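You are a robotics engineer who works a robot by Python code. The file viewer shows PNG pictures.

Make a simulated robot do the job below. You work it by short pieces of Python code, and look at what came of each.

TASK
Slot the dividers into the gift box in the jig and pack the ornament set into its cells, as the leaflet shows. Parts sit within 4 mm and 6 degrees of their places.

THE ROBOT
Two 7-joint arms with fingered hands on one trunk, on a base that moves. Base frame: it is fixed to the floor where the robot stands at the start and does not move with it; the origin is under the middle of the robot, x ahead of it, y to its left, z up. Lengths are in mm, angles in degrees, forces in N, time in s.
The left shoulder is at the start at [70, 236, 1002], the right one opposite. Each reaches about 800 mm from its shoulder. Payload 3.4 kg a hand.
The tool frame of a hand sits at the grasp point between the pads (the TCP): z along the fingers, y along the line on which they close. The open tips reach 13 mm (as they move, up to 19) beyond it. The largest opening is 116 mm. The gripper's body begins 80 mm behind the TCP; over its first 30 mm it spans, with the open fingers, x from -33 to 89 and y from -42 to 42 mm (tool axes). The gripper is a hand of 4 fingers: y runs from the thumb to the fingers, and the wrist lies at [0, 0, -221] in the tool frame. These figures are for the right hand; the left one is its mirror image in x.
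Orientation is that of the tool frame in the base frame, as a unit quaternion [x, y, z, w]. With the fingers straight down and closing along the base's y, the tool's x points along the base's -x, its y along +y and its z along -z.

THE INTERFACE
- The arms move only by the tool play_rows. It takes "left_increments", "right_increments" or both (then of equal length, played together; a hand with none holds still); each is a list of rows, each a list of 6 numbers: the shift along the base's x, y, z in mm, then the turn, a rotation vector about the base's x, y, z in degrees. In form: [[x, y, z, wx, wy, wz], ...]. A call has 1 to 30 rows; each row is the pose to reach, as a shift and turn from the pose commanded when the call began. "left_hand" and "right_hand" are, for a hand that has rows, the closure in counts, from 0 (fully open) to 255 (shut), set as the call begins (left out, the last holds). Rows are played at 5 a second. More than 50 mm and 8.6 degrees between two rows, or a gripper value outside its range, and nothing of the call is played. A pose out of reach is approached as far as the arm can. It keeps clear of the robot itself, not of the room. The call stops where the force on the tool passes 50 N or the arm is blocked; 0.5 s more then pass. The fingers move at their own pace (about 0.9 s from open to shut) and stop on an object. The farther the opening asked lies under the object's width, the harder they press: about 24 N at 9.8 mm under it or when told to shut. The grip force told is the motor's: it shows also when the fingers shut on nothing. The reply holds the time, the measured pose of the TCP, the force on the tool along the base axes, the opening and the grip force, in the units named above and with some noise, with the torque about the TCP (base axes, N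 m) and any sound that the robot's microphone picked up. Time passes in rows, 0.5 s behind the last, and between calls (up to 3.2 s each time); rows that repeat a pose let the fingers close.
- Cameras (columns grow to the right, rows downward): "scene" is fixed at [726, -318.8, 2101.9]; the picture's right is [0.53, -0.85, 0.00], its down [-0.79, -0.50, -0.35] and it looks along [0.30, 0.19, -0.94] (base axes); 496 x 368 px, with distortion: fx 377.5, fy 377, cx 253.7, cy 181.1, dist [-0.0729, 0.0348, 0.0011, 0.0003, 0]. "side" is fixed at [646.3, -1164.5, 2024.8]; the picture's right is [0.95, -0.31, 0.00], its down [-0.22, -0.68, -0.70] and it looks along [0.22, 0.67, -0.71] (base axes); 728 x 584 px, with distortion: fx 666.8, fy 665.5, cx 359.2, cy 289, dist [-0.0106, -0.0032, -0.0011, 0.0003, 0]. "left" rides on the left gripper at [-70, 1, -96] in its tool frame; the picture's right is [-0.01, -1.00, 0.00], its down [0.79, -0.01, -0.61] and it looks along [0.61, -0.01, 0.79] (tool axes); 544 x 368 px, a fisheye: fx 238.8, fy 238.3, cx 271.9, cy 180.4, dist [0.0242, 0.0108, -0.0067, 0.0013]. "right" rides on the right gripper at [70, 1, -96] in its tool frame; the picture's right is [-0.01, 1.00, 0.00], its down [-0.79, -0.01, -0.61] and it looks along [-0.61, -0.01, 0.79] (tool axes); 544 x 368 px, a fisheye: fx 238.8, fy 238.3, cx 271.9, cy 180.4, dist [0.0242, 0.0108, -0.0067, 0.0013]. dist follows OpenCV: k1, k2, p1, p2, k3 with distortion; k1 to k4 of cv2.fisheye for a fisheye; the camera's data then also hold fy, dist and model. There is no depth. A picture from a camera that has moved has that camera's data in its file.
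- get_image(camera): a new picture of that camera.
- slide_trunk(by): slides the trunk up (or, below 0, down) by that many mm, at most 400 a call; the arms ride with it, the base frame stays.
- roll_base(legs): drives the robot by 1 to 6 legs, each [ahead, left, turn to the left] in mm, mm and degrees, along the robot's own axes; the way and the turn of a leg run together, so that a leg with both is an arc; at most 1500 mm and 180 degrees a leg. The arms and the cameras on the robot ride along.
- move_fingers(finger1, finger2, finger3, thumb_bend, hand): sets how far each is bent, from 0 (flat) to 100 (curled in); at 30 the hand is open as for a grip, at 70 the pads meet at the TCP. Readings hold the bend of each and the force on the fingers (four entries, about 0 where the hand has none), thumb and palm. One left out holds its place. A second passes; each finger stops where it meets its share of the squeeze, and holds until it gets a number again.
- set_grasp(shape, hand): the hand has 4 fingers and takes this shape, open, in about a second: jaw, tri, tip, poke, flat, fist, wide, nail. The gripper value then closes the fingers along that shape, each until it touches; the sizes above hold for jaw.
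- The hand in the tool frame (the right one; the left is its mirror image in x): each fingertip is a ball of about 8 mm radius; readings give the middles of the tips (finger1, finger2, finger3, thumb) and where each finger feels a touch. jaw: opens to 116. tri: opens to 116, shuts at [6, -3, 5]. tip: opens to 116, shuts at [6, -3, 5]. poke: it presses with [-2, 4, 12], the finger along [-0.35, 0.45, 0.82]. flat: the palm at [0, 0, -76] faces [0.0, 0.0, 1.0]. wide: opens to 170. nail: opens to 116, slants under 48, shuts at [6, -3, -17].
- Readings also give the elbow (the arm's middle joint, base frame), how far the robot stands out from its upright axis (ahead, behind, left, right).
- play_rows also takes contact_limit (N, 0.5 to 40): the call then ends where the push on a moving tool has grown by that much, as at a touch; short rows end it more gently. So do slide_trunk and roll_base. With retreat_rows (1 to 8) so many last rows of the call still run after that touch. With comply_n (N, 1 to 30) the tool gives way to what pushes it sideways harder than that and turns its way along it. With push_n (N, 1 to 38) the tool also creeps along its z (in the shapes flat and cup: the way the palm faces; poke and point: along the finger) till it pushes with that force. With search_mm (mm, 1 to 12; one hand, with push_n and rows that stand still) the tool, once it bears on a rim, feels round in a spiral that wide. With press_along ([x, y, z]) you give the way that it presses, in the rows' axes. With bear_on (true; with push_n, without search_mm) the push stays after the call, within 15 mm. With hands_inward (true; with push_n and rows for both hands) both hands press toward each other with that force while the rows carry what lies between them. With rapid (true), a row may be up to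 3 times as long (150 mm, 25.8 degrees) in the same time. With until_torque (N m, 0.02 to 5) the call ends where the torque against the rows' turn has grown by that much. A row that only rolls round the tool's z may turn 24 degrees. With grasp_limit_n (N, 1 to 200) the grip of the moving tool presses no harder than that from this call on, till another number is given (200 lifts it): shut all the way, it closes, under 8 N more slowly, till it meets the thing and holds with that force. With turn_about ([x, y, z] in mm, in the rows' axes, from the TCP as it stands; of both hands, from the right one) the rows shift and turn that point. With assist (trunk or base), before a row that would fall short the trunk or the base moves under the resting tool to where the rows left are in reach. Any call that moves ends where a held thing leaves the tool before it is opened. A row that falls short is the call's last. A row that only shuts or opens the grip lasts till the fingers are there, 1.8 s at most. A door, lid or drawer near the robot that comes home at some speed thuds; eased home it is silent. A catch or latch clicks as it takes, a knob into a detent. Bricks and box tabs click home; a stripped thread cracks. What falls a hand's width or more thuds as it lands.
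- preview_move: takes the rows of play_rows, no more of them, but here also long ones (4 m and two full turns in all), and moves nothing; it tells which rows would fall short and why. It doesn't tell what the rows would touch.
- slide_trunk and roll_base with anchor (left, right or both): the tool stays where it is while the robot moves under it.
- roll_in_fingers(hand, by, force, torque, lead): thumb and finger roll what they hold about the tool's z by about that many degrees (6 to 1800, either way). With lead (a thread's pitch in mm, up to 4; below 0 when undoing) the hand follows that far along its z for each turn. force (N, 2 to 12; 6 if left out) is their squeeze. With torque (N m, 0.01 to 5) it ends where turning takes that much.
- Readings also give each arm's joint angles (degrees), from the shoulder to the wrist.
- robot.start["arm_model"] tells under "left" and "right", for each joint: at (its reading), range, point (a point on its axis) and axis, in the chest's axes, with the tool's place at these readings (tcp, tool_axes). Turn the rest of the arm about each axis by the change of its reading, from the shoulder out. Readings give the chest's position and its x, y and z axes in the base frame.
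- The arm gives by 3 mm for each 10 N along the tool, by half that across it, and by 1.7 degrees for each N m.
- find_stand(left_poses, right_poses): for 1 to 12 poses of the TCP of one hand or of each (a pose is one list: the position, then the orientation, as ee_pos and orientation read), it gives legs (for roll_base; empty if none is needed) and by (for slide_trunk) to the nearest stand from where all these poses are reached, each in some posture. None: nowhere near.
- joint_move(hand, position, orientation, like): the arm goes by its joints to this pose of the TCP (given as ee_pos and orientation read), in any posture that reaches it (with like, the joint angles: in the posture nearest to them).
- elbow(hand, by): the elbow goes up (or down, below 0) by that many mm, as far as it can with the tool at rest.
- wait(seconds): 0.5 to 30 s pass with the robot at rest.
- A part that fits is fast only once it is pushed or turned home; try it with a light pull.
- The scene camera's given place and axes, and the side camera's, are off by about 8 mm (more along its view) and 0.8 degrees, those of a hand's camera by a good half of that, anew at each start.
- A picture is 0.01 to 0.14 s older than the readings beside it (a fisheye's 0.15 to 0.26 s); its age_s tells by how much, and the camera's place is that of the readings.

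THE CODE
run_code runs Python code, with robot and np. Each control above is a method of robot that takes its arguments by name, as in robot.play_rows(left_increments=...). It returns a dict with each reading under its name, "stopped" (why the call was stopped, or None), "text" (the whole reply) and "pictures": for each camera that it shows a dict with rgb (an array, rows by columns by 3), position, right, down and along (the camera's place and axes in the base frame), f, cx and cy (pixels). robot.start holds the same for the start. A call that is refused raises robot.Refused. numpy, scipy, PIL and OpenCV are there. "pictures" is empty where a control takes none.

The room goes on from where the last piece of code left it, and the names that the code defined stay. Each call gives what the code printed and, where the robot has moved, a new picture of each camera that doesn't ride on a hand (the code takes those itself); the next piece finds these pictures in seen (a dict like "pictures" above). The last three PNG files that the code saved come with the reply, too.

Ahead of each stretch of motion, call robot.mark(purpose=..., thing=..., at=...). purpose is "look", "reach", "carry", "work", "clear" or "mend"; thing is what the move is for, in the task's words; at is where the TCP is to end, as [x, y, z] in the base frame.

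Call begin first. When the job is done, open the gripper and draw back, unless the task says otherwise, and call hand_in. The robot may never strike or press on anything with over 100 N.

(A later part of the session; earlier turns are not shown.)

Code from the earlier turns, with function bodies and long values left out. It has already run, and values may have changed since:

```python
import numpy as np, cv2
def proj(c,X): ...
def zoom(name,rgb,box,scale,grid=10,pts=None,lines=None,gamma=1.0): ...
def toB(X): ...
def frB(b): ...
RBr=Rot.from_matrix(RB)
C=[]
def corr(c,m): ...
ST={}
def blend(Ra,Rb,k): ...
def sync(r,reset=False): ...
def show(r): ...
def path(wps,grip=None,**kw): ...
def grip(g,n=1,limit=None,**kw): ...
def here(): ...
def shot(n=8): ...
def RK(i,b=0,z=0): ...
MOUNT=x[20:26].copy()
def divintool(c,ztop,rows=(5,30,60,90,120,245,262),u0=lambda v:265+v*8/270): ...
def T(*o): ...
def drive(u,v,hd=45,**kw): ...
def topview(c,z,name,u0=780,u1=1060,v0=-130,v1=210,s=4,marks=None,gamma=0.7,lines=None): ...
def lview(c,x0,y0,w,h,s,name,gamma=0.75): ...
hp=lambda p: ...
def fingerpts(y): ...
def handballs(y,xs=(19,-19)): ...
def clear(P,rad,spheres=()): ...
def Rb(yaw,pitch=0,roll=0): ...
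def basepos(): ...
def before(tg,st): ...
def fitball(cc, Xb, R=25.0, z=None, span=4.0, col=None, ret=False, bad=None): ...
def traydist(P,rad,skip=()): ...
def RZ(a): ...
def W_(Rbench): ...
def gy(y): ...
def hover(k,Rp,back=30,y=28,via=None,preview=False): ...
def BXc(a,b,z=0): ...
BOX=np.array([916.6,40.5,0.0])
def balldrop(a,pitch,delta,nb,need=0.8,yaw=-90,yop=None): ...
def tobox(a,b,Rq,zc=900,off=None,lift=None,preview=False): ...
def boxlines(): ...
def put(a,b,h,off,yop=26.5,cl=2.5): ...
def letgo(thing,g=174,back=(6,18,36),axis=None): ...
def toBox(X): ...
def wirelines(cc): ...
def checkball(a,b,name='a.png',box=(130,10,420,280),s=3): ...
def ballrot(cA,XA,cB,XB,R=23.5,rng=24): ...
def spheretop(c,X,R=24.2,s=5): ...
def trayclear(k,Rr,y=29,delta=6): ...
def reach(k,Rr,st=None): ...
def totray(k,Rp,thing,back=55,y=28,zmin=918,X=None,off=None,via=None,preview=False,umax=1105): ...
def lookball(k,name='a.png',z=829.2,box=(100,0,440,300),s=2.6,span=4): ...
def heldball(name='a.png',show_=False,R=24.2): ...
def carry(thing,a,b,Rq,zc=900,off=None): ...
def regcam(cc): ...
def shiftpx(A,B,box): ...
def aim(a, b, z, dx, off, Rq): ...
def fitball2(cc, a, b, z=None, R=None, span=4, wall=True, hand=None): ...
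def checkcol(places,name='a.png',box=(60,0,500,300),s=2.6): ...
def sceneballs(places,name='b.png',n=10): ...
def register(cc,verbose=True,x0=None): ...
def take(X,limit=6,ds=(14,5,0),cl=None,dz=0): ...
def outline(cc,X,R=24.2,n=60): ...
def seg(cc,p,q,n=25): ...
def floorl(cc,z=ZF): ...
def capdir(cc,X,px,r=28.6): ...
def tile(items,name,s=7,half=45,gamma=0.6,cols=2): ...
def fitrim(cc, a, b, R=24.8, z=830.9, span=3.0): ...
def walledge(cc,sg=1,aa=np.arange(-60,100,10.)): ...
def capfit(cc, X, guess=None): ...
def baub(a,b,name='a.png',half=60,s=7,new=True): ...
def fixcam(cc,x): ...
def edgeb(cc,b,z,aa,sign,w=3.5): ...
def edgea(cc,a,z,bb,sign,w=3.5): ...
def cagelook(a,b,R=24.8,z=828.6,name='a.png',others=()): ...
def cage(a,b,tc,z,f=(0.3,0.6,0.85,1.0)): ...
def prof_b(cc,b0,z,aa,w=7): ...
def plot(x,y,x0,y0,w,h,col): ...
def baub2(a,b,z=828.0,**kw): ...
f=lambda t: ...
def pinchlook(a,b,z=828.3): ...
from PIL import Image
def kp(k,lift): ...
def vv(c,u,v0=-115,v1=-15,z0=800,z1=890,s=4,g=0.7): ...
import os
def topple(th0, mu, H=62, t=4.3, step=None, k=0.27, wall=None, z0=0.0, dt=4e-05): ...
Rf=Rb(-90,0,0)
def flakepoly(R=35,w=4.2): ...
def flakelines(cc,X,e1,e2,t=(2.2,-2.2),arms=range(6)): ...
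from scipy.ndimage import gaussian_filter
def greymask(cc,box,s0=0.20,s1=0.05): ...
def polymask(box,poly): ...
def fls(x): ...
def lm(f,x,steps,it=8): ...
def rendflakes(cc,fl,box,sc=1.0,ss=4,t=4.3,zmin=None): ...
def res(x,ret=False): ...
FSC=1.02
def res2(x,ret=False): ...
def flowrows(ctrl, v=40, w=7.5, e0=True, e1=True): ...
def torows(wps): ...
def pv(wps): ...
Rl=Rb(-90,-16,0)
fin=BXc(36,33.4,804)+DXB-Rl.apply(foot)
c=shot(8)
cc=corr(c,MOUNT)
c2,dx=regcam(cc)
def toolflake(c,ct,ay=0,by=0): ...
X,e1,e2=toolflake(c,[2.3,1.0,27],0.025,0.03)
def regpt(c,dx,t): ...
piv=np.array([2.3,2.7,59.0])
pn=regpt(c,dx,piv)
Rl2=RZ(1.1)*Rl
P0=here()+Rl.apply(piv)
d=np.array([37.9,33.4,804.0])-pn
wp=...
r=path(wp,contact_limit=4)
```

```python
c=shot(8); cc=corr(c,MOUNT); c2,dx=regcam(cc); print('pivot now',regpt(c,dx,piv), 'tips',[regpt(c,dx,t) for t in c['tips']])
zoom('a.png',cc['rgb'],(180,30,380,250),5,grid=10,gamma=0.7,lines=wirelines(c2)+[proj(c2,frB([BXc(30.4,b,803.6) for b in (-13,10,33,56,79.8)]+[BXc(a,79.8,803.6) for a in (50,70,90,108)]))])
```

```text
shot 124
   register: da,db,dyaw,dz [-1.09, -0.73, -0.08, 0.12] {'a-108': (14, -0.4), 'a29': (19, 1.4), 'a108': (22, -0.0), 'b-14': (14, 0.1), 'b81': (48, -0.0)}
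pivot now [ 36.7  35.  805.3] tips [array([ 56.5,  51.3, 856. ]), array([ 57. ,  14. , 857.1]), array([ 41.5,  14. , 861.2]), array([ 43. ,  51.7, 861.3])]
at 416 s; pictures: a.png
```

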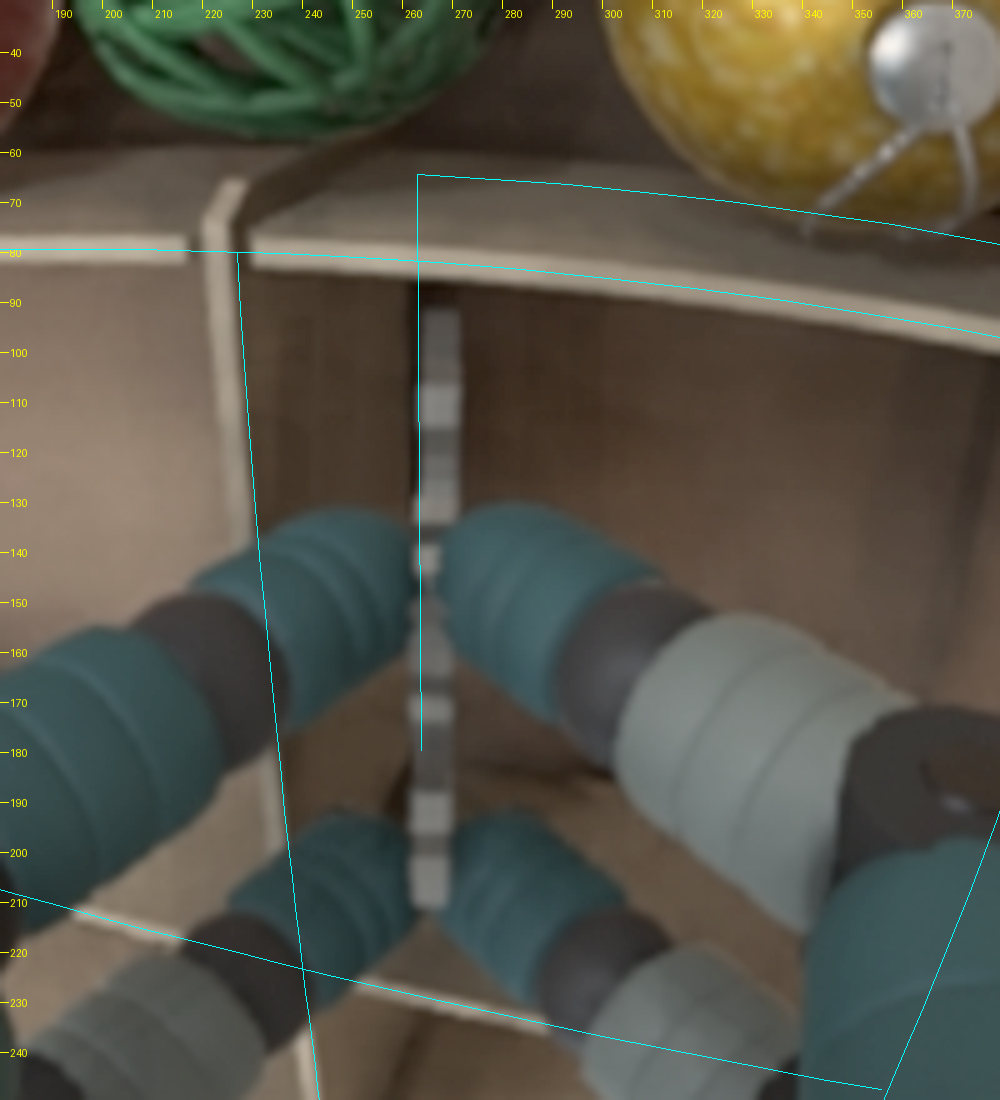

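```python
h=here(); end=BXc(80,2,900)
robot.mark(purpose='clear',thing='snowflake',at=frB(end).tolist())
wp=[(h,ST['cR'])]*2+flowrows([(h+[0.5,0,20],None),(h+[4,-2,36],blend(W_(Rl2),W_(Rf),0.2)),(end,W_(Rf))],v=20)
print([np.round(p-h,1) for p,_ in wp])
r=path(wp,grip=gy(14))
```

```text
[array([0., 0., 0.]), array([0., 0., 0.]), array([ 0.2, -0. ,  6.1]), array([ 1. , -0.3, 19.1]), array([ 6.8, -5.3, 33. ]), array([ 18.5, -17.6,  36.6]), array([ 26.8, -26.5,  37.6]), array([ 30.3, -30.3,  37.9])]
t 418.2 stop None | est [996.9  42.4 900. ] [-89.82, 0.02, 0.22] meas [997.1  42.3 900. ] F [-0.2  0.3 -0.1] M [-0.03, 0.03, 0.0] gap 12.9 grip 0.0 ff [0.0, 0.1, 0.1, 0.0, 0.1, 0.0]
   tips [[19.0, 14.1, 5.1], [-19.0, 14.0, 5.1], [-19.1, -13.9, 4.1], [17.8, -14.5, 5.0]] q [61.3, 58.8, -56.9, 93.9, 76.0, -98.3, 74.0] chest 1147.4 base [410.8 -67.9] 44.3
at 418 s; pictures: scene, side
```

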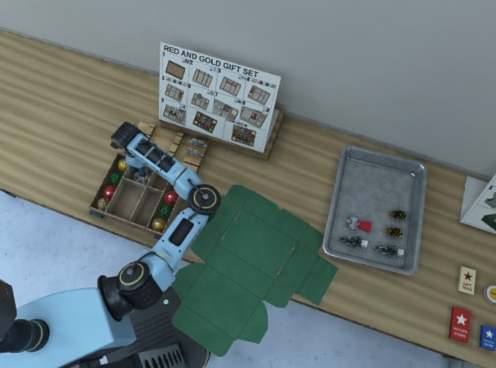

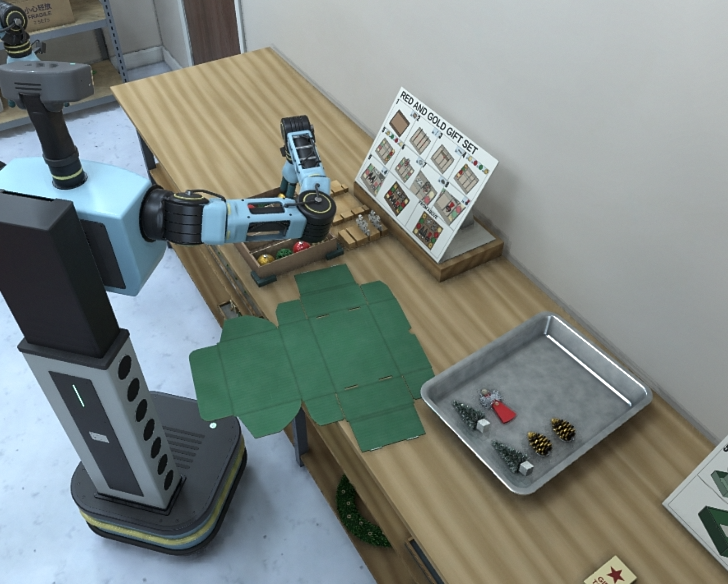

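```python
c=shot(8); cc=corr(c,MOUNT); c2,dx=regcam(cc)
def lying(a,b,z,yaw=0,sc=1.0): R_=RZ(yaw); return BXc(a,b,z),R_.apply([0,sc,0]),R_.apply([-sc,0,0])
cell=[[BXc(a,b,0)[:2] for a,b in ((30.4,-13.1),(108,-13.1),(108,79.8),(30.4,79.8),(30.4,-13.1))]]
topview(c2,807.9,'a.png',u0=935,u1=1037,v0=18,v1=130,s=9,lines=cell,marks=[(*BXc(69.3,33.4)[:2],)])
Image.fromarray(cc['rgb']).resize((1088,736),Image.LANCZOS).save('b.png')
```

```text
shot 125
   register: da,db,dyaw,dz [-0.31, -0.45, -0.15, -0.86] {'a-108': (48, -0.2), 'a29': (27, 1.4), 'a108': (36, -0.1), 'b-81': (16, 1.1), 'b-14': (33, -0.0), 'b81': (41, -0.1)}
at 418 s; pictures: a.png, b.png
```

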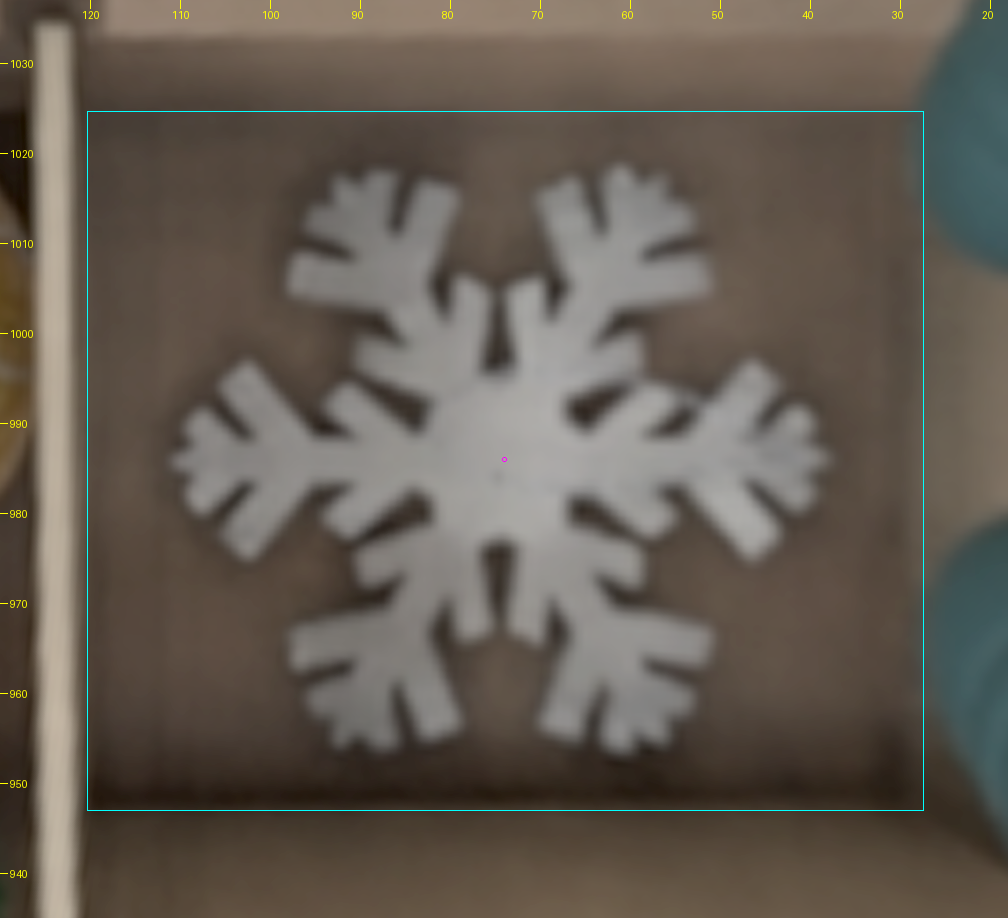

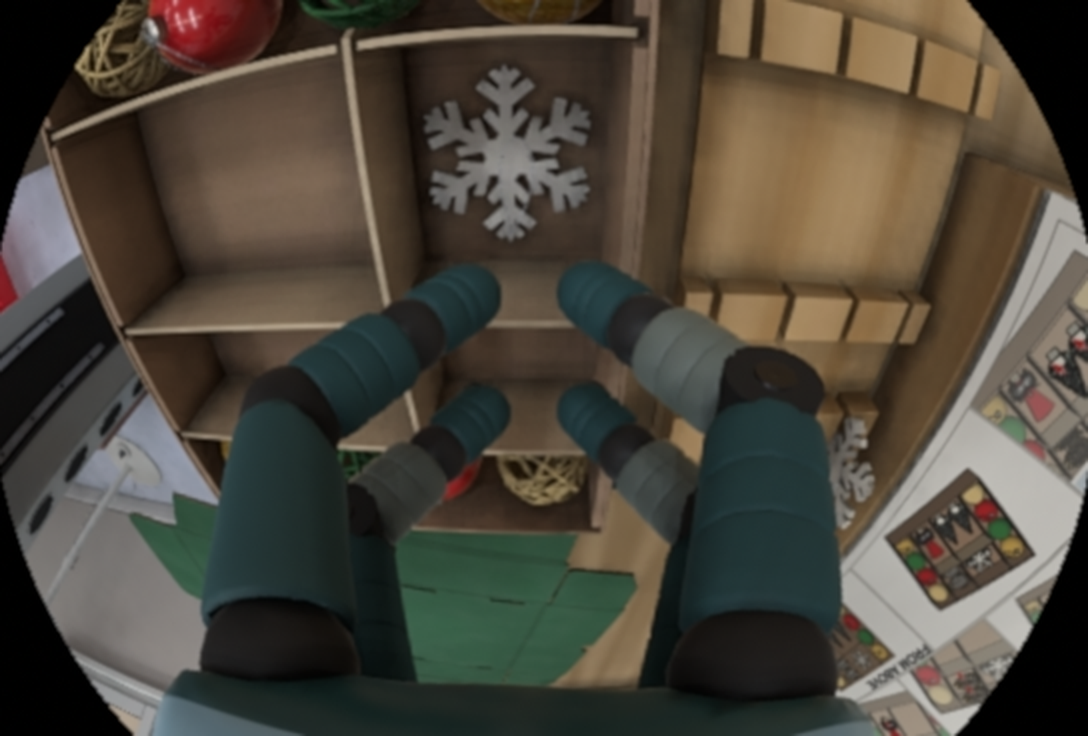

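```python
tg=np.array([1123.6,-79.0,866.3]); h=here()
robot.mark(purpose='reach',thing='snowflake',at=frB(tg).tolist())
wp=flowrows([(tg+[-12,12,38],W_(Rf)),(tg+[0,0,30],W_(Rf)),(tg,W_(Rf))],v=36)
print([np.round(p-tg,1) for p,_ in wp])
r=path(wp,grip=gy(17))
if np.linalg.norm(r['right_force'])<3 and max(r['right_finger forces'])<0.6:
    r=grip(255,2,limit=8); print(r.get('right_touch'))
```

```text
[array([-118.4,  113.4,   34. ]), array([-100.3,   96.1,   34.6]), array([-76.1,  73.1,  35.3]), array([-52. ,  50.1,  35.8]), array([-27.9,  27. ,  35.9]), array([-4.4,  4.4, 32.2]), array([-0.2,  0.2, 10. ]), array([0., 0., 0.])]
t 420.4 stop None | est [1124.4  -78.5  866.3] [-90.15, 0.05, 0.01] meas [1124.7  -78.3  866.3] F [-0.8 -0.1 -1.2] M [-0.02, 0.0, -0.01] gap 18.0 grip 0.0 ff [0.0, 0.0, 0.0, 0.0, 0.0, 0.1]
   tips [[19.3, 17.2, 4.6], [-19.7, 16.4, 4.9], [-19.0, -16.9, 3.6], [20.1, -17.5, 4.5]] q [59.9, 64.3, -56.0, 67.1, 75.9, -90.6, 43.5] chest 1147.8 base [410.8 -67.9] 44.3
t 421.9 stop None | est [1124.5  -78.3  866.2] [-90.16, -0.01, 0.01] meas [1124.8  -78.1  866.2] F [-0.3  0.6 -0.5] M [0.02, 0.03, 0.02] gap 0.1 grip 7.8 ff [7.9, 7.2, 6.7, 0.1, 8.1, 0.0]
   tips [[18.8, 7.1, 4.4], [-18.8, 6.6, 4.7], [-19.3, -8.7, 4.4], [19.1, -7.8, 5.3]] q [59.9, 64.2, -56.0, 67.0, 75.9, -90.7, 43.5] chest 1147.7 base [410.8 -67.9] 44.3
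[[18.6, 2.2, 5.4], [-17.7, 0.8, 5.4], [-18.5, -3.3, 4.3], [17.5, -1.8, 4.2]]
at 422 s; pictures: scene, side
```

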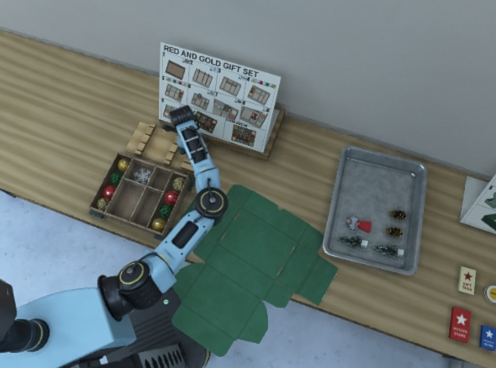

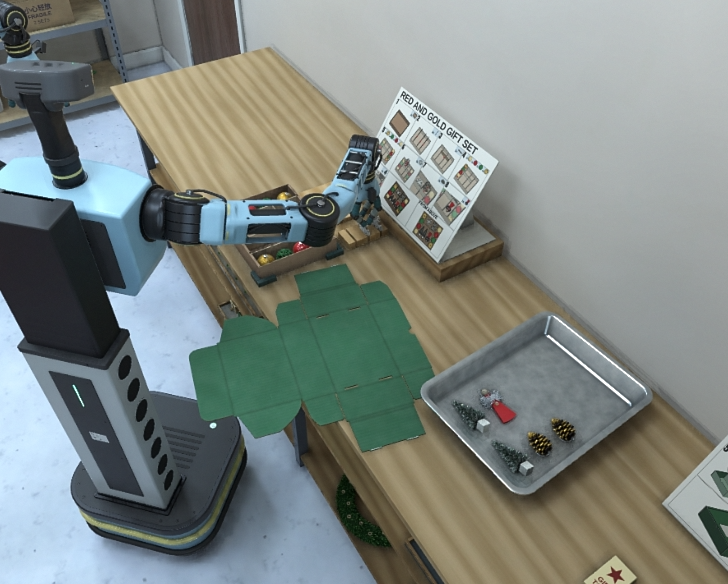

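```python
c=shot(8); cc=corr(c,MOUNT)
def strip(c):
    g=c['rgb'].astype(float); pr=g[80:220,263:269].mean((1,2)); return pr
zoom('_t.png',C[122]['rgb'],(240,80,300,220),8,grid=10,gamma=0.8); A=np.array(Image.open('_t.png'))
zoom('_t.png',c['rgb'],(240,80,380,220),8,grid=10,gamma=0.8); B=np.array(Image.open('_t.png')); os.remove('_t.png')
Image.fromarray(np.hstack([A,B])).save('a.png')
```

```text
shot 126
at 422 s; pictures: a.png
```

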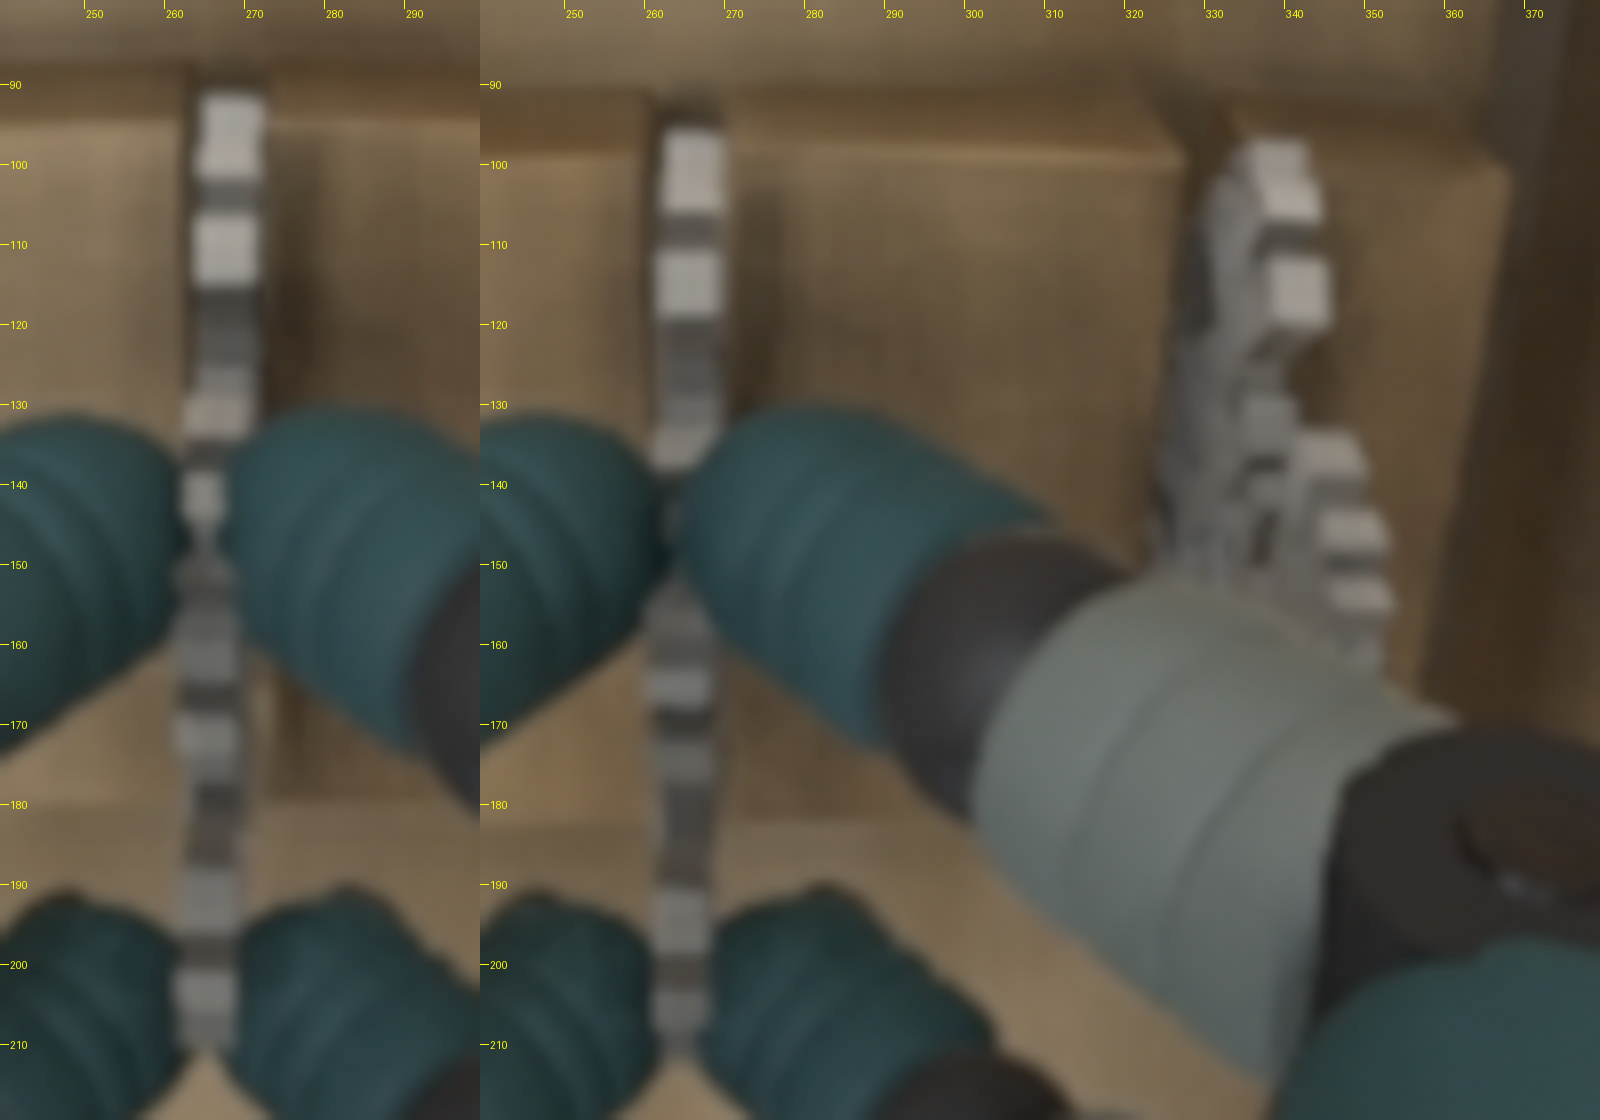

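```python
DXB=np.array([-1.2,0.2,0.5]); piv=np.array([-0.9,2.0,60.2]); Rl=Rb(-89,-16,0)
Rl=RZ(1.0)*Rb(-90,-16,0)
tg=BXc(42,33.6,819)+DXB-Rl.apply(piv); h=here(); fin=BXc(39,33.6,809.6)+DXB-Rl.apply(piv)
wp=flowrows([(h+[0,0,40],None),(h+[0,0,76],None),(tg+[12,-8,66],blend(W_(Rf),W_(Rl),0.85)),(tg+[2,0,40],W_(Rl)),(tg,W_(Rl))],v=34)
print([toBox(p_+(RBr.inv()*R_).apply(piv)-DXB).round(0).tolist() for p_,R_ in wp])
robot.mark(purpose='carry',thing='snowflake',at=frB(fin).tolist())
r=path(wp); print(r.get('right_touch'))
```

```text
[[211.0, -120.0, 817.0], [211.0, -120.0, 841.0], [206.0, -116.0, 871.0], [182.0, -93.0, 879.0], [158.0, -70.0, 882.0], [133.0, -46.0, 883.0], [108.0, -23.0, 883.0], [83.0, 0.0, 882.0], [58.0, 23.0, 877.0], [45.0, 33.0, 851.0], [43.0, 34.0, 829.0], [42.0, 34.0, 819.0]]
t 424.9 stop None | est [973.   75.3 878.1] [-89.07, -15.99, -0.12] meas [973.4  75.3 878.3] F [-0.2 -0.1 -0.3] M [0.04, -0.01, 0.01] gap 0.1 grip 8.0 ff [7.9, 7.2, 7.0, 0.0, 8.2, 0.0]
   tips [[18.8, 7.1, 4.4], [-18.8, 6.6, 4.7], [-19.3, -8.7, 4.4], [19.1, -7.8, 5.3]] q [63.2, 48.4, -58.2, 76.9, 85.2, -102.4, 68.4] chest 1144.4 base [410.8 -67.9] 44.3
[[18.6, 2.2, 5.2], [-18.1, 0.8, 3.6], [-19.6, -3.3, 4.0], [18.4, -2.2, 4.9]]
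at 425 s; pictures: scene, side
```

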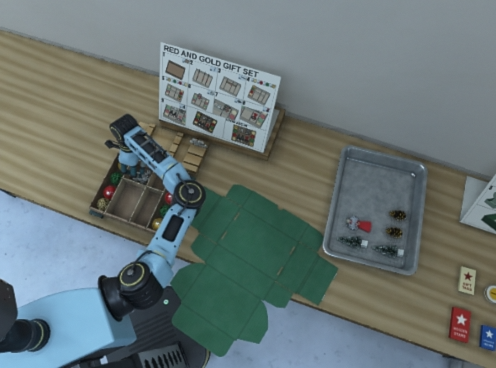

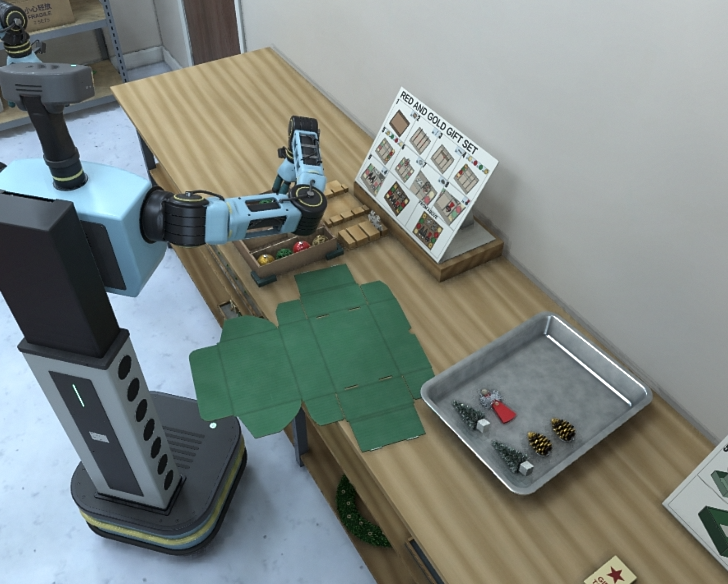

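```python
def stripcols(c,rows):
    g=c['rgb'].astype(float); out=[]
    for r0,r1 in rows:
        pr=g[r0:r1,254:280].mean(0); pr=pr[:,2]-0.3*np.abs(pr[:,0]-pr[:,2]); w=np.clip((pr-pr.min())/(pr.max()-pr.min())-0.35,0,0.4); out.append((w*np.arange(254,280)).sum()/w.sum())
    return np.round(out,2)
def fitlying(c2,a,b,z,mk=None,sc=1.03,bx=None,t=4.3,name=None,others=()):
    X=BXc(a,b,z); uv=proj(c2,frB([X+[da,db,0] for da in (-42,0,42) for db in (-46,0,46)]))
    bx=(int(uv[:,0].min()),max(0,int(uv[:,1].min())),int(uv[:,0].max()),int(uv[:,1].max()))
    g=c2['rgb'][bx[1]:bx[3],bx[0]:bx[2]].astype(float); B=g[...,2]
    good=~cv2.dilate((g[...,2]>g[...,0]*1.12).astype(np.uint8),np.ones((7,7))).astype(bool)
    if mk is not None: good&=polymask(bx,mk)
    def rs(x,ret=False):
        m=gaussian_filter(rendflakes(c2,[lying(x[0],x[1],z,x[2])]+[lying(*o_) for o_ in others],bx,sc,t=t),0.9)
        yy,xx=np.mgrid[:m.shape[0],:m.shape[1]]/50.; A=np.stack([q*w for q in (m,1-m) for w in (1+0*xx,xx,yy,xx*xx,yy*yy,xx*yy)],-1)
        near=good&(gaussian_filter(rendflakes(c2,[lying(a,b,z,0)],bx,sc,t=t),2.5)>0.04) if 'near' not in rs.__dict__ else rs.near; rs.near=near
        co=np.linalg.lstsq(A[near],B[near],rcond=None)[0]
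        return (m,near) if ret else ((A@co-B)[near])/40
    x=lm(rs,[a,b,0],[.3,.3,.4],8)
    if name: m,near=rs(x,True); Image.fromarray((np.dstack([m*0.8,B/B.max()*near,B/B.max()*near])*255).astype(np.uint8)).resize((m.shape[1]*7,m.shape[0]*7),Image.BICUBIC).save(name)
    return x
c=shot(8); cc=corr(c,MOUNT); c2,dx=regcam(cc); print('pivot now',regpt(c,dx,piv))
print('cols flake1',stripcols(C[123],[(93,100),(108,114),(189,195),(202,208)]),'flake2',stripcols(c,[(97,104),(112,118),(191,197),(204,208)]))
c2p=regcam(corr(C[125],MOUNT))[0]; print('flake 1',fitlying(c2p,69.3,34,807.5,name='b.png'))
L=wirelines(c2)+flakelines(c2,*lying(69.3,34,809.6,0,1.03),t=(0,))
zoom('a.png',cc['rgb'],(200,50,400,230),6,grid=10,gamma=0.7,lines=L)
```

```text
shot 127
   register: da,db,dyaw,dz [-2.23, 1.3, -0.16, 0.56] {'a29': (18, 0.6), 'a108': (24, -0.2), 'b-14': (13, -0.9), 'b81': (48, 0.0)}
pivot now [ 43.9  32.7 819.2]
cols flake1 [267.7 267.5 265.9 265.6] flake2 [265.5 265.5 264.9 267.7]
   register: da,db,dyaw,dz [-0.31, -0.45, -0.15, -0.86] {'a-108': (48, -0.2), 'a29': (27, 1.4), 'a108': (36, -0.1), 'b-81': (16, 1.1), 'b-14': (33, -0.0), 'b81': (41, -0.1)}
flake 1 [69.2 34.1  0.2]
at 425 s; pictures: b.png, a.png
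```

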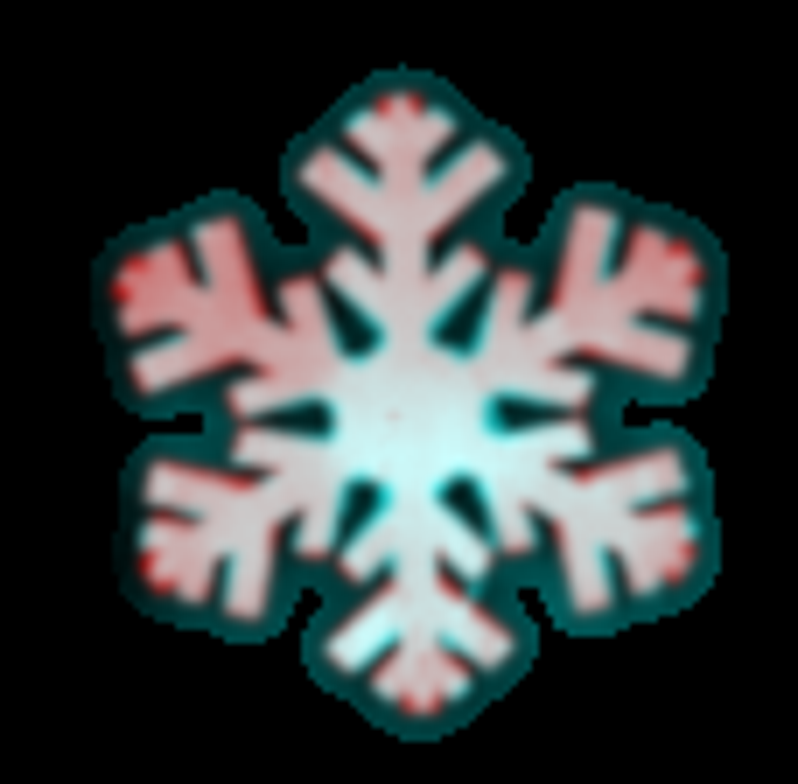

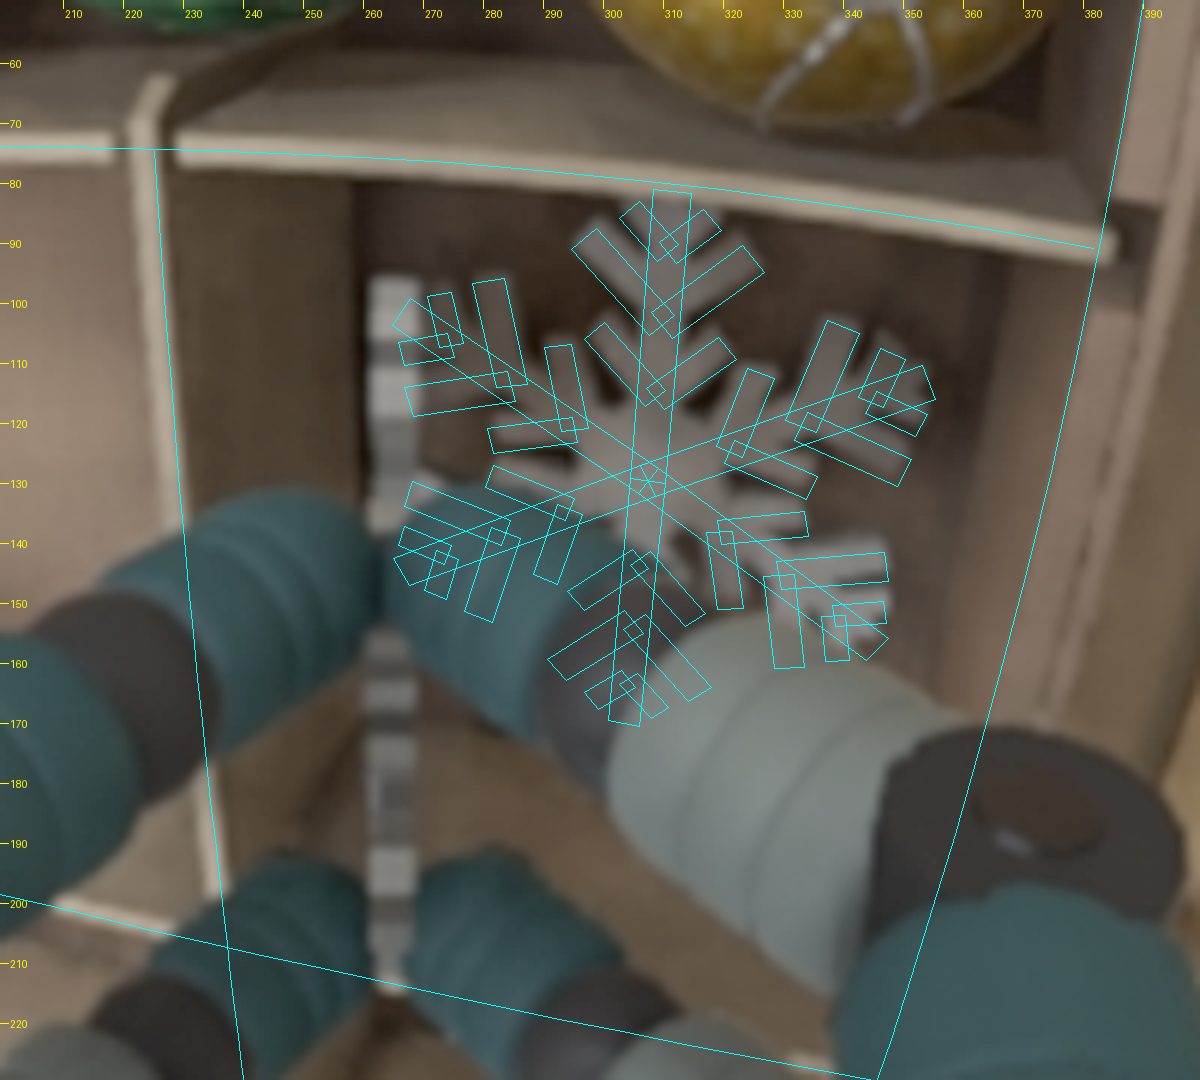

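```python
piv=np.array([-0.9,1.2,60.2]); pn=regpt(c,dx,piv); d=np.array([39.4,33.6,810.2])-pn; print(pn,d); h=here()
r=path([(h+d*np.array([min(1,k*1.6),min(1,k*1.6),k]),W_(Rl)) for k in (0.3,0.65,0.88,1.0)],contact_limit=4)
```

```text
[ 43.1  32.7 819.4] [-3.7  0.9 -9.2]
t 426.1 stop None | est [968.1  76.5 868.7] [-89.05, -16.02, -0.15] meas [967.8  76.6 868.6] F [-0.2  0.   0.1] M [-0.0, 0.03, 0.0] gap 0.1 grip 8.2 ff [8.0, 7.2, 6.9, 0.0, 8.2, 0.0]
   tips [[18.8, 7.1, 4.4], [-18.8, 6.6, 4.7], [-19.3, -8.7, 4.4], [19.1, -7.8, 5.3]] q [62.0, 48.3, -58.3, 77.8, 84.9, -101.2, 69.0] chest 1144.4 base [410.8 -67.9] 44.3
at 426 s; pictures: scene, side
```

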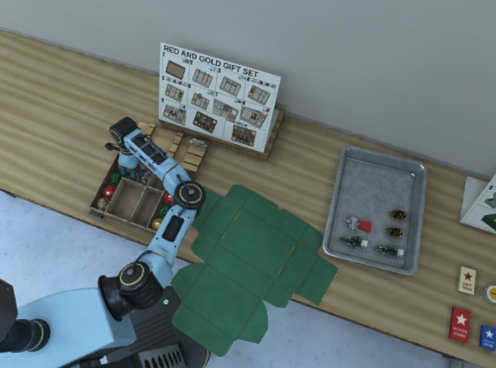

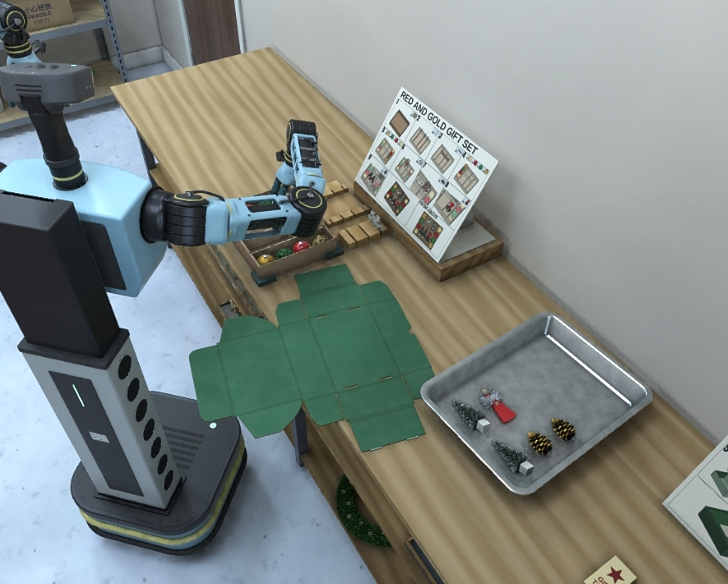

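```python
c=shot(8); cc=corr(c,MOUNT); c2,dx=regcam(cc); pn=regpt(c,dx,piv); print('pivot now',pn)
x1=fitlying(c2,69.2,34,807.5,mk=[[(272,92),(380,100),(380,175),(345,170),(330,152),(300,135),(272,128)]],name='b.png'); print('lower flake',x1,'foot inside its edge by',pn[0]-(x1[0]-32.2),'side',pn[1]-x1[1])
L=wirelines(c2)+flakelines(c2,*lying(x1[0],x1[1],809.6,x1[2],1.03),t=(0,))
zoom('a.png',cc['rgb'],(200,50,400,230),6,grid=10,gamma=0.7,lines=L)
```

```text
shot 128
   register: da,db,dyaw,dz [-1.42, 0.35, -0.1, 0.21] {'a-108': (11, -0.4), 'a29': (20, 1.1), 'a108': (22, -0.2), 'b-14': (14, -0.0), 'b81': (48, -0.0)}
pivot now [ 37.4  34.7 810.3]
lower flake [68.7 34.5 -0. ] foot inside its edge by 0.8889057133524716 side 0.21475393311944657
at 426 s; pictures: b.png, a.png
```

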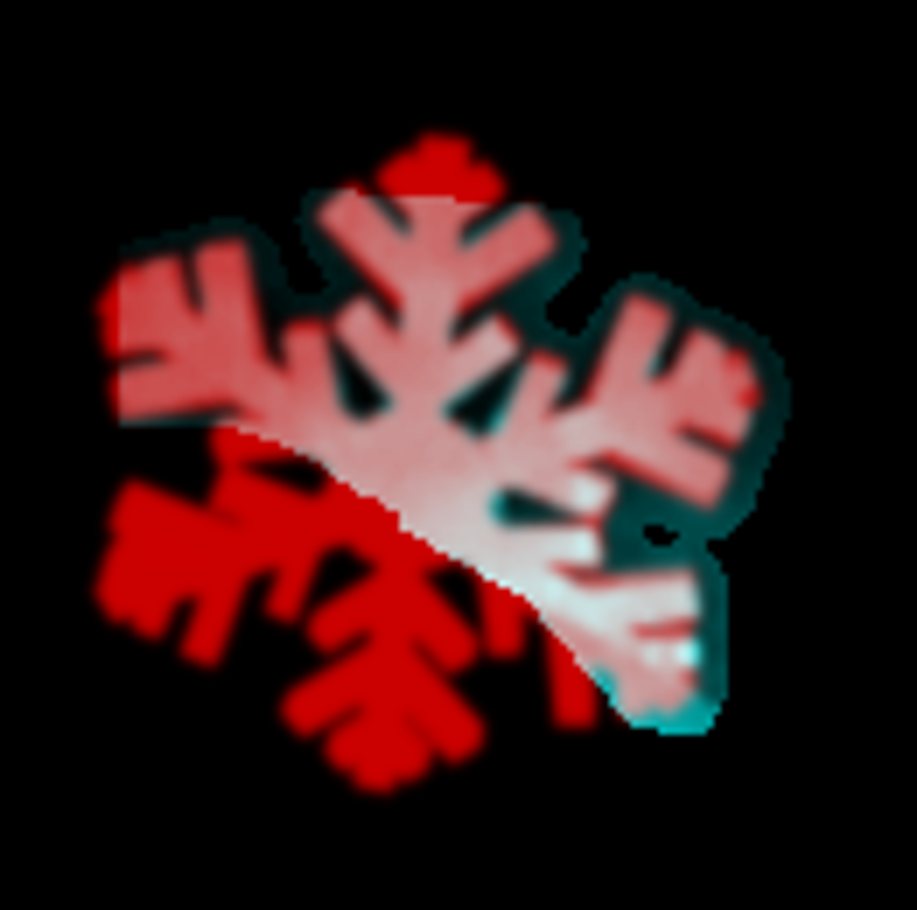

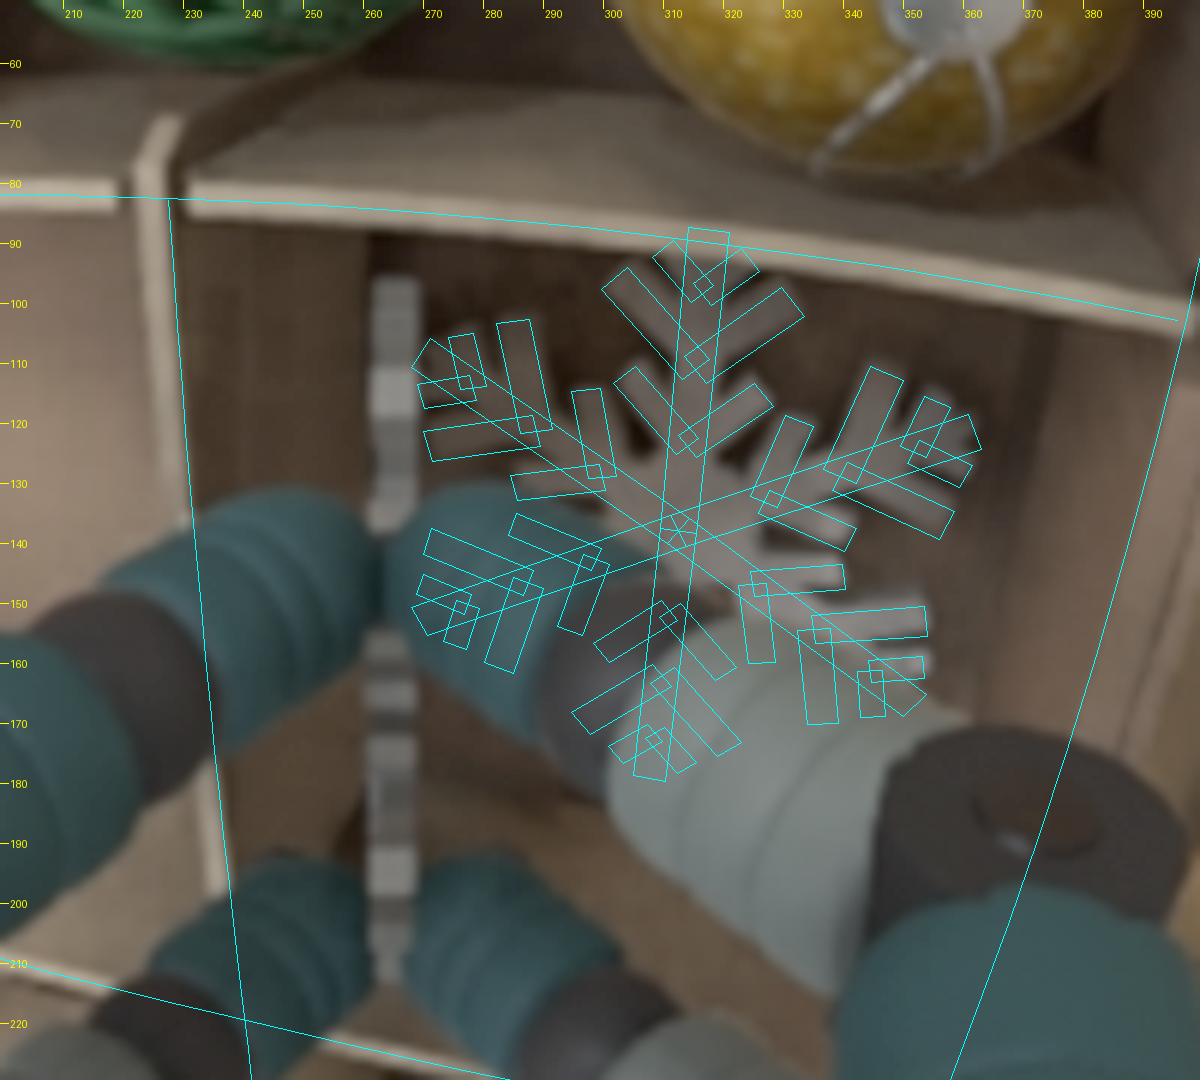

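```python
h=here(); d=np.array([2.2,-0.3,-0.7])
r=path([(h+d*np.array([0.8,0.8,0]),W_(Rl)),(h+d,W_(Rl))])
```

```text
t 426.8 stop None | est [970.7  75.5 868.1] [-89.09, -15.99, -0.13] meas [970.7  75.2 868.2] F [0.5 0.2 0.2] M [-0.01, 0.02, -0.02] gap 0.1 grip 8.1 ff [8.0, 7.2, 6.9, 0.0, 8.2, 0.0]
   tips [[18.8, 7.1, 4.4], [-18.8, 6.6, 4.7], [-19.3, -8.7, 4.4], [19.1, -7.8, 5.3]] q [62.1, 48.3, -58.3, 77.3, 84.8, -101.2, 68.6] chest 1144.4 base [410.8 -67.9] 44.3
at 427 s; pictures: scene, side
```

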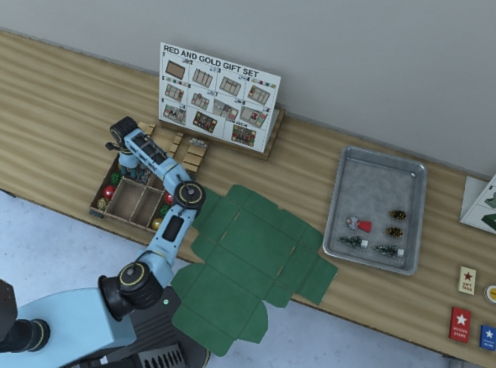

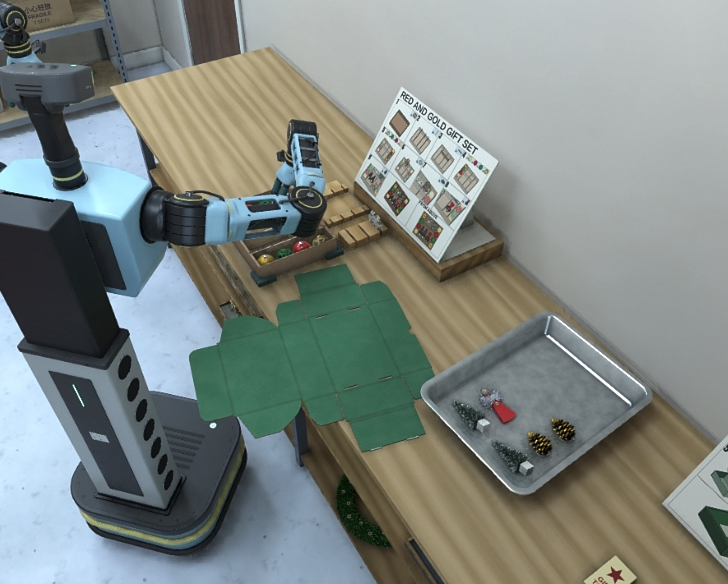

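```python
c=shot(8); cc=corr(c,MOUNT); c2,dx=regcam(cc); pn=regpt(c,dx,piv); print('pivot now',pn)
x1=fitlying(c2,69.2,34,807.5,mk=[[(272,92),(380,100),(380,175),(345,170),(330,152),(300,135),(272,128)]]); print('lower flake',x1,'foot inside its edge by',pn[0]-(x1[0]-32.2),'side',pn[1]-x1[1])
L=wirelines(c2)+flakelines(c2,*lying(x1[0],x1[1],809.6,x1[2],1.03),t=(0,))
zoom('a.png',cc['rgb'],(240,80,340,160),10,grid=10,gamma=0.7,lines=L)
```

```text
shot 129
   register: da,db,dyaw,dz [-0.11, -0.24, -0.18, 0.83] {'a-108': (6, -1.9), 'a29': (20, 0.8), 'a108': (21, -0.2), 'b-14': (14, -0.2), 'b81': (49, 0.0)}
pivot now [ 38.7  34.3 809.1]
lower flake [68.8 34.5 -0.2] foot inside its edge by 2.05586422172442 side -0.19967355922812402
at 427 s; pictures: a.png
```

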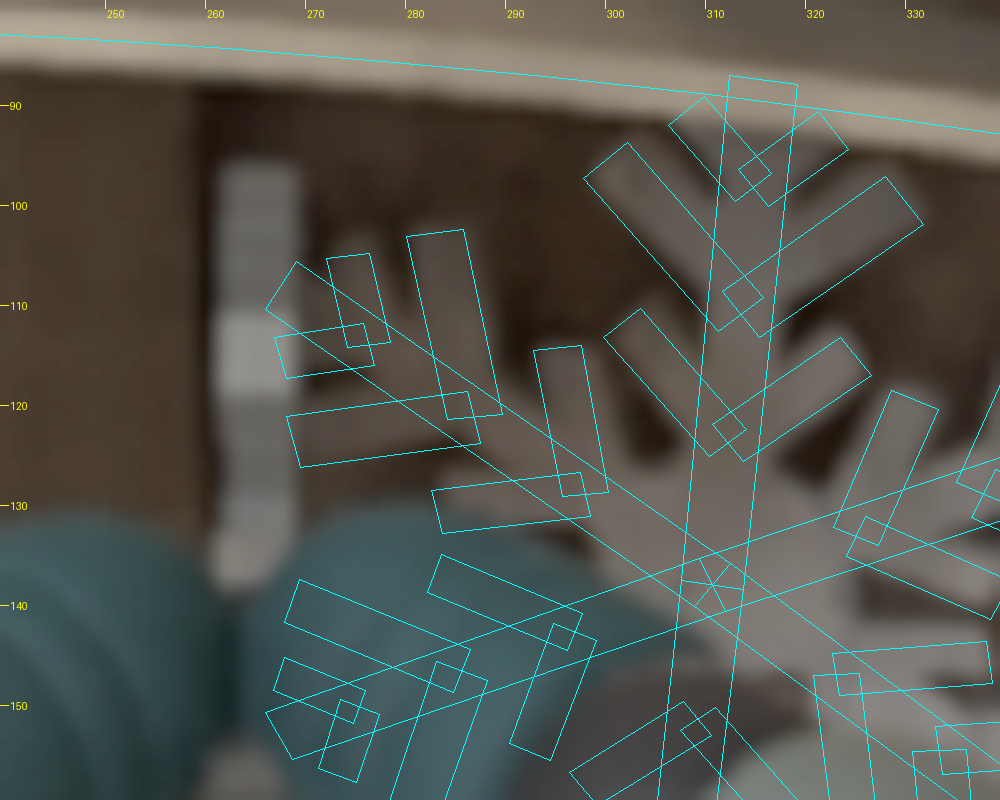

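```python
h=here(); end=BXc(80,2,900)
r=path([(h+[0.1,0,-0.8],ST['cR'])]); h=here()
robot.mark(purpose='clear',thing='snowflake',at=frB(end).tolist())
wp=[(h,ST['cR'])]*2+flowrows([(h+[0.5,0,20],None),(h+[4,-2,33],blend(W_(Rl),W_(Rf),0.2)),(end,W_(Rf))],v=20)
r=path(wp,grip=gy(14))
```

```text
t 427.5 stop None | est [970.7  75.6 867.8] [-89.1, -15.98, -0.1] meas [970.6  75.5 867.7] F [ 0.8 -0.7  2.3] M [0.01, -0.01, 0.02] gap 0.1 grip 7.9 ff [8.1, 7.4, 7.2, 0.1, 8.5, 0.1]
   tips [[18.8, 7.1, 4.4], [-18.8, 6.6, 4.7], [-19.3, -8.7, 4.4], [19.1, -7.8, 5.3]] q [62.0, 48.2, -58.4, 77.2, 84.7, -101.1, 68.5] chest 1144.5 base [410.8 -67.9] 44.3
t 430.3 stop None | est [996.9  42.  899.3] [-89.84, 0.07, -0.16] meas [997.   41.7 899. ] F [-0.2 -0.3 -0.7] M [0.02, -0.03, -0.02] gap 12.1 grip 0.0 ff [0.0, 0.1, 0.0, 0.0, 0.0, 0.0]
   tips [[18.7, 13.7, 4.5], [-18.7, 14.7, 5.4], [-18.7, -13.5, 3.7], [19.2, -13.4, 5.1]] q [62.2, 58.7, -57.6, 93.8, 76.2, -98.9, 74.3] chest 1144.4 base [410.8 -67.8] 44.3
at 430 s; pictures: scene, side
```

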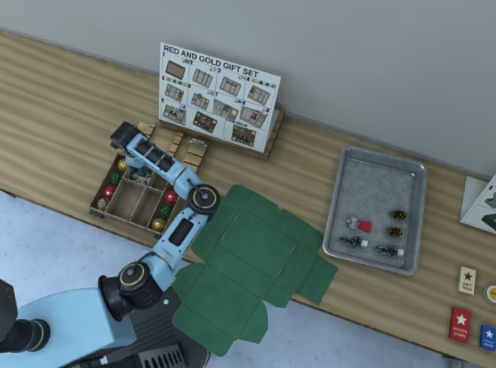

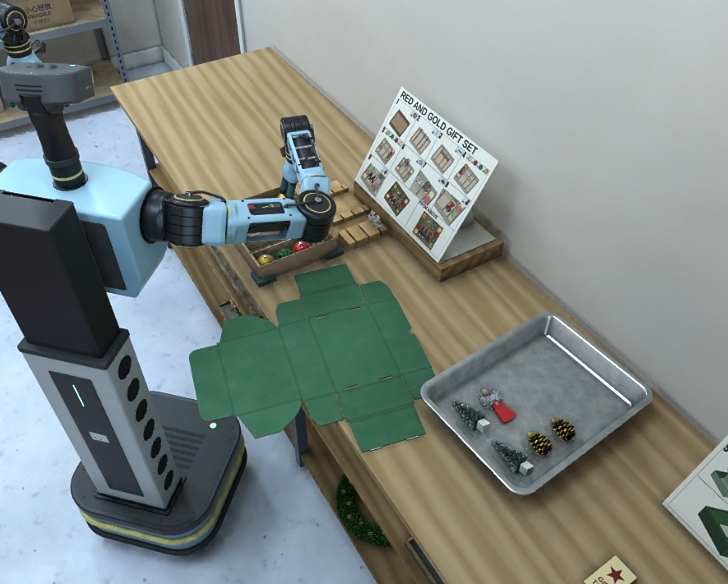

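```python
c=shot(8); cc=corr(c,MOUNT); c2,dx=regcam(cc)
x2=fitlying(c2,71,34,811.8,others=[(69.2,34.1,807.5,0.2)]); print(x2)
topview(c2,813.9,'a.png',u0=935,u1=1037,v0=18,v1=130,s=9,lines=cell,marks=[(*BXc(69.3,33.4)[:2],),(*BXc(x2[0],x2[1])[:2],1)])
```

```text
shot 130
   register: da,db,dyaw,dz [-1.69, -0.59, -0.09, -0.17] {'a-108': (42, -0.3), 'a29': (26, 1.4), 'a108': (38, -0.2), 'b-81': (14, 0.7), 'b-14': (33, -0.0), 'b81': (40, -0.0)}
[66.7 33.   4.8]
at 430 s; pictures: a.png
```

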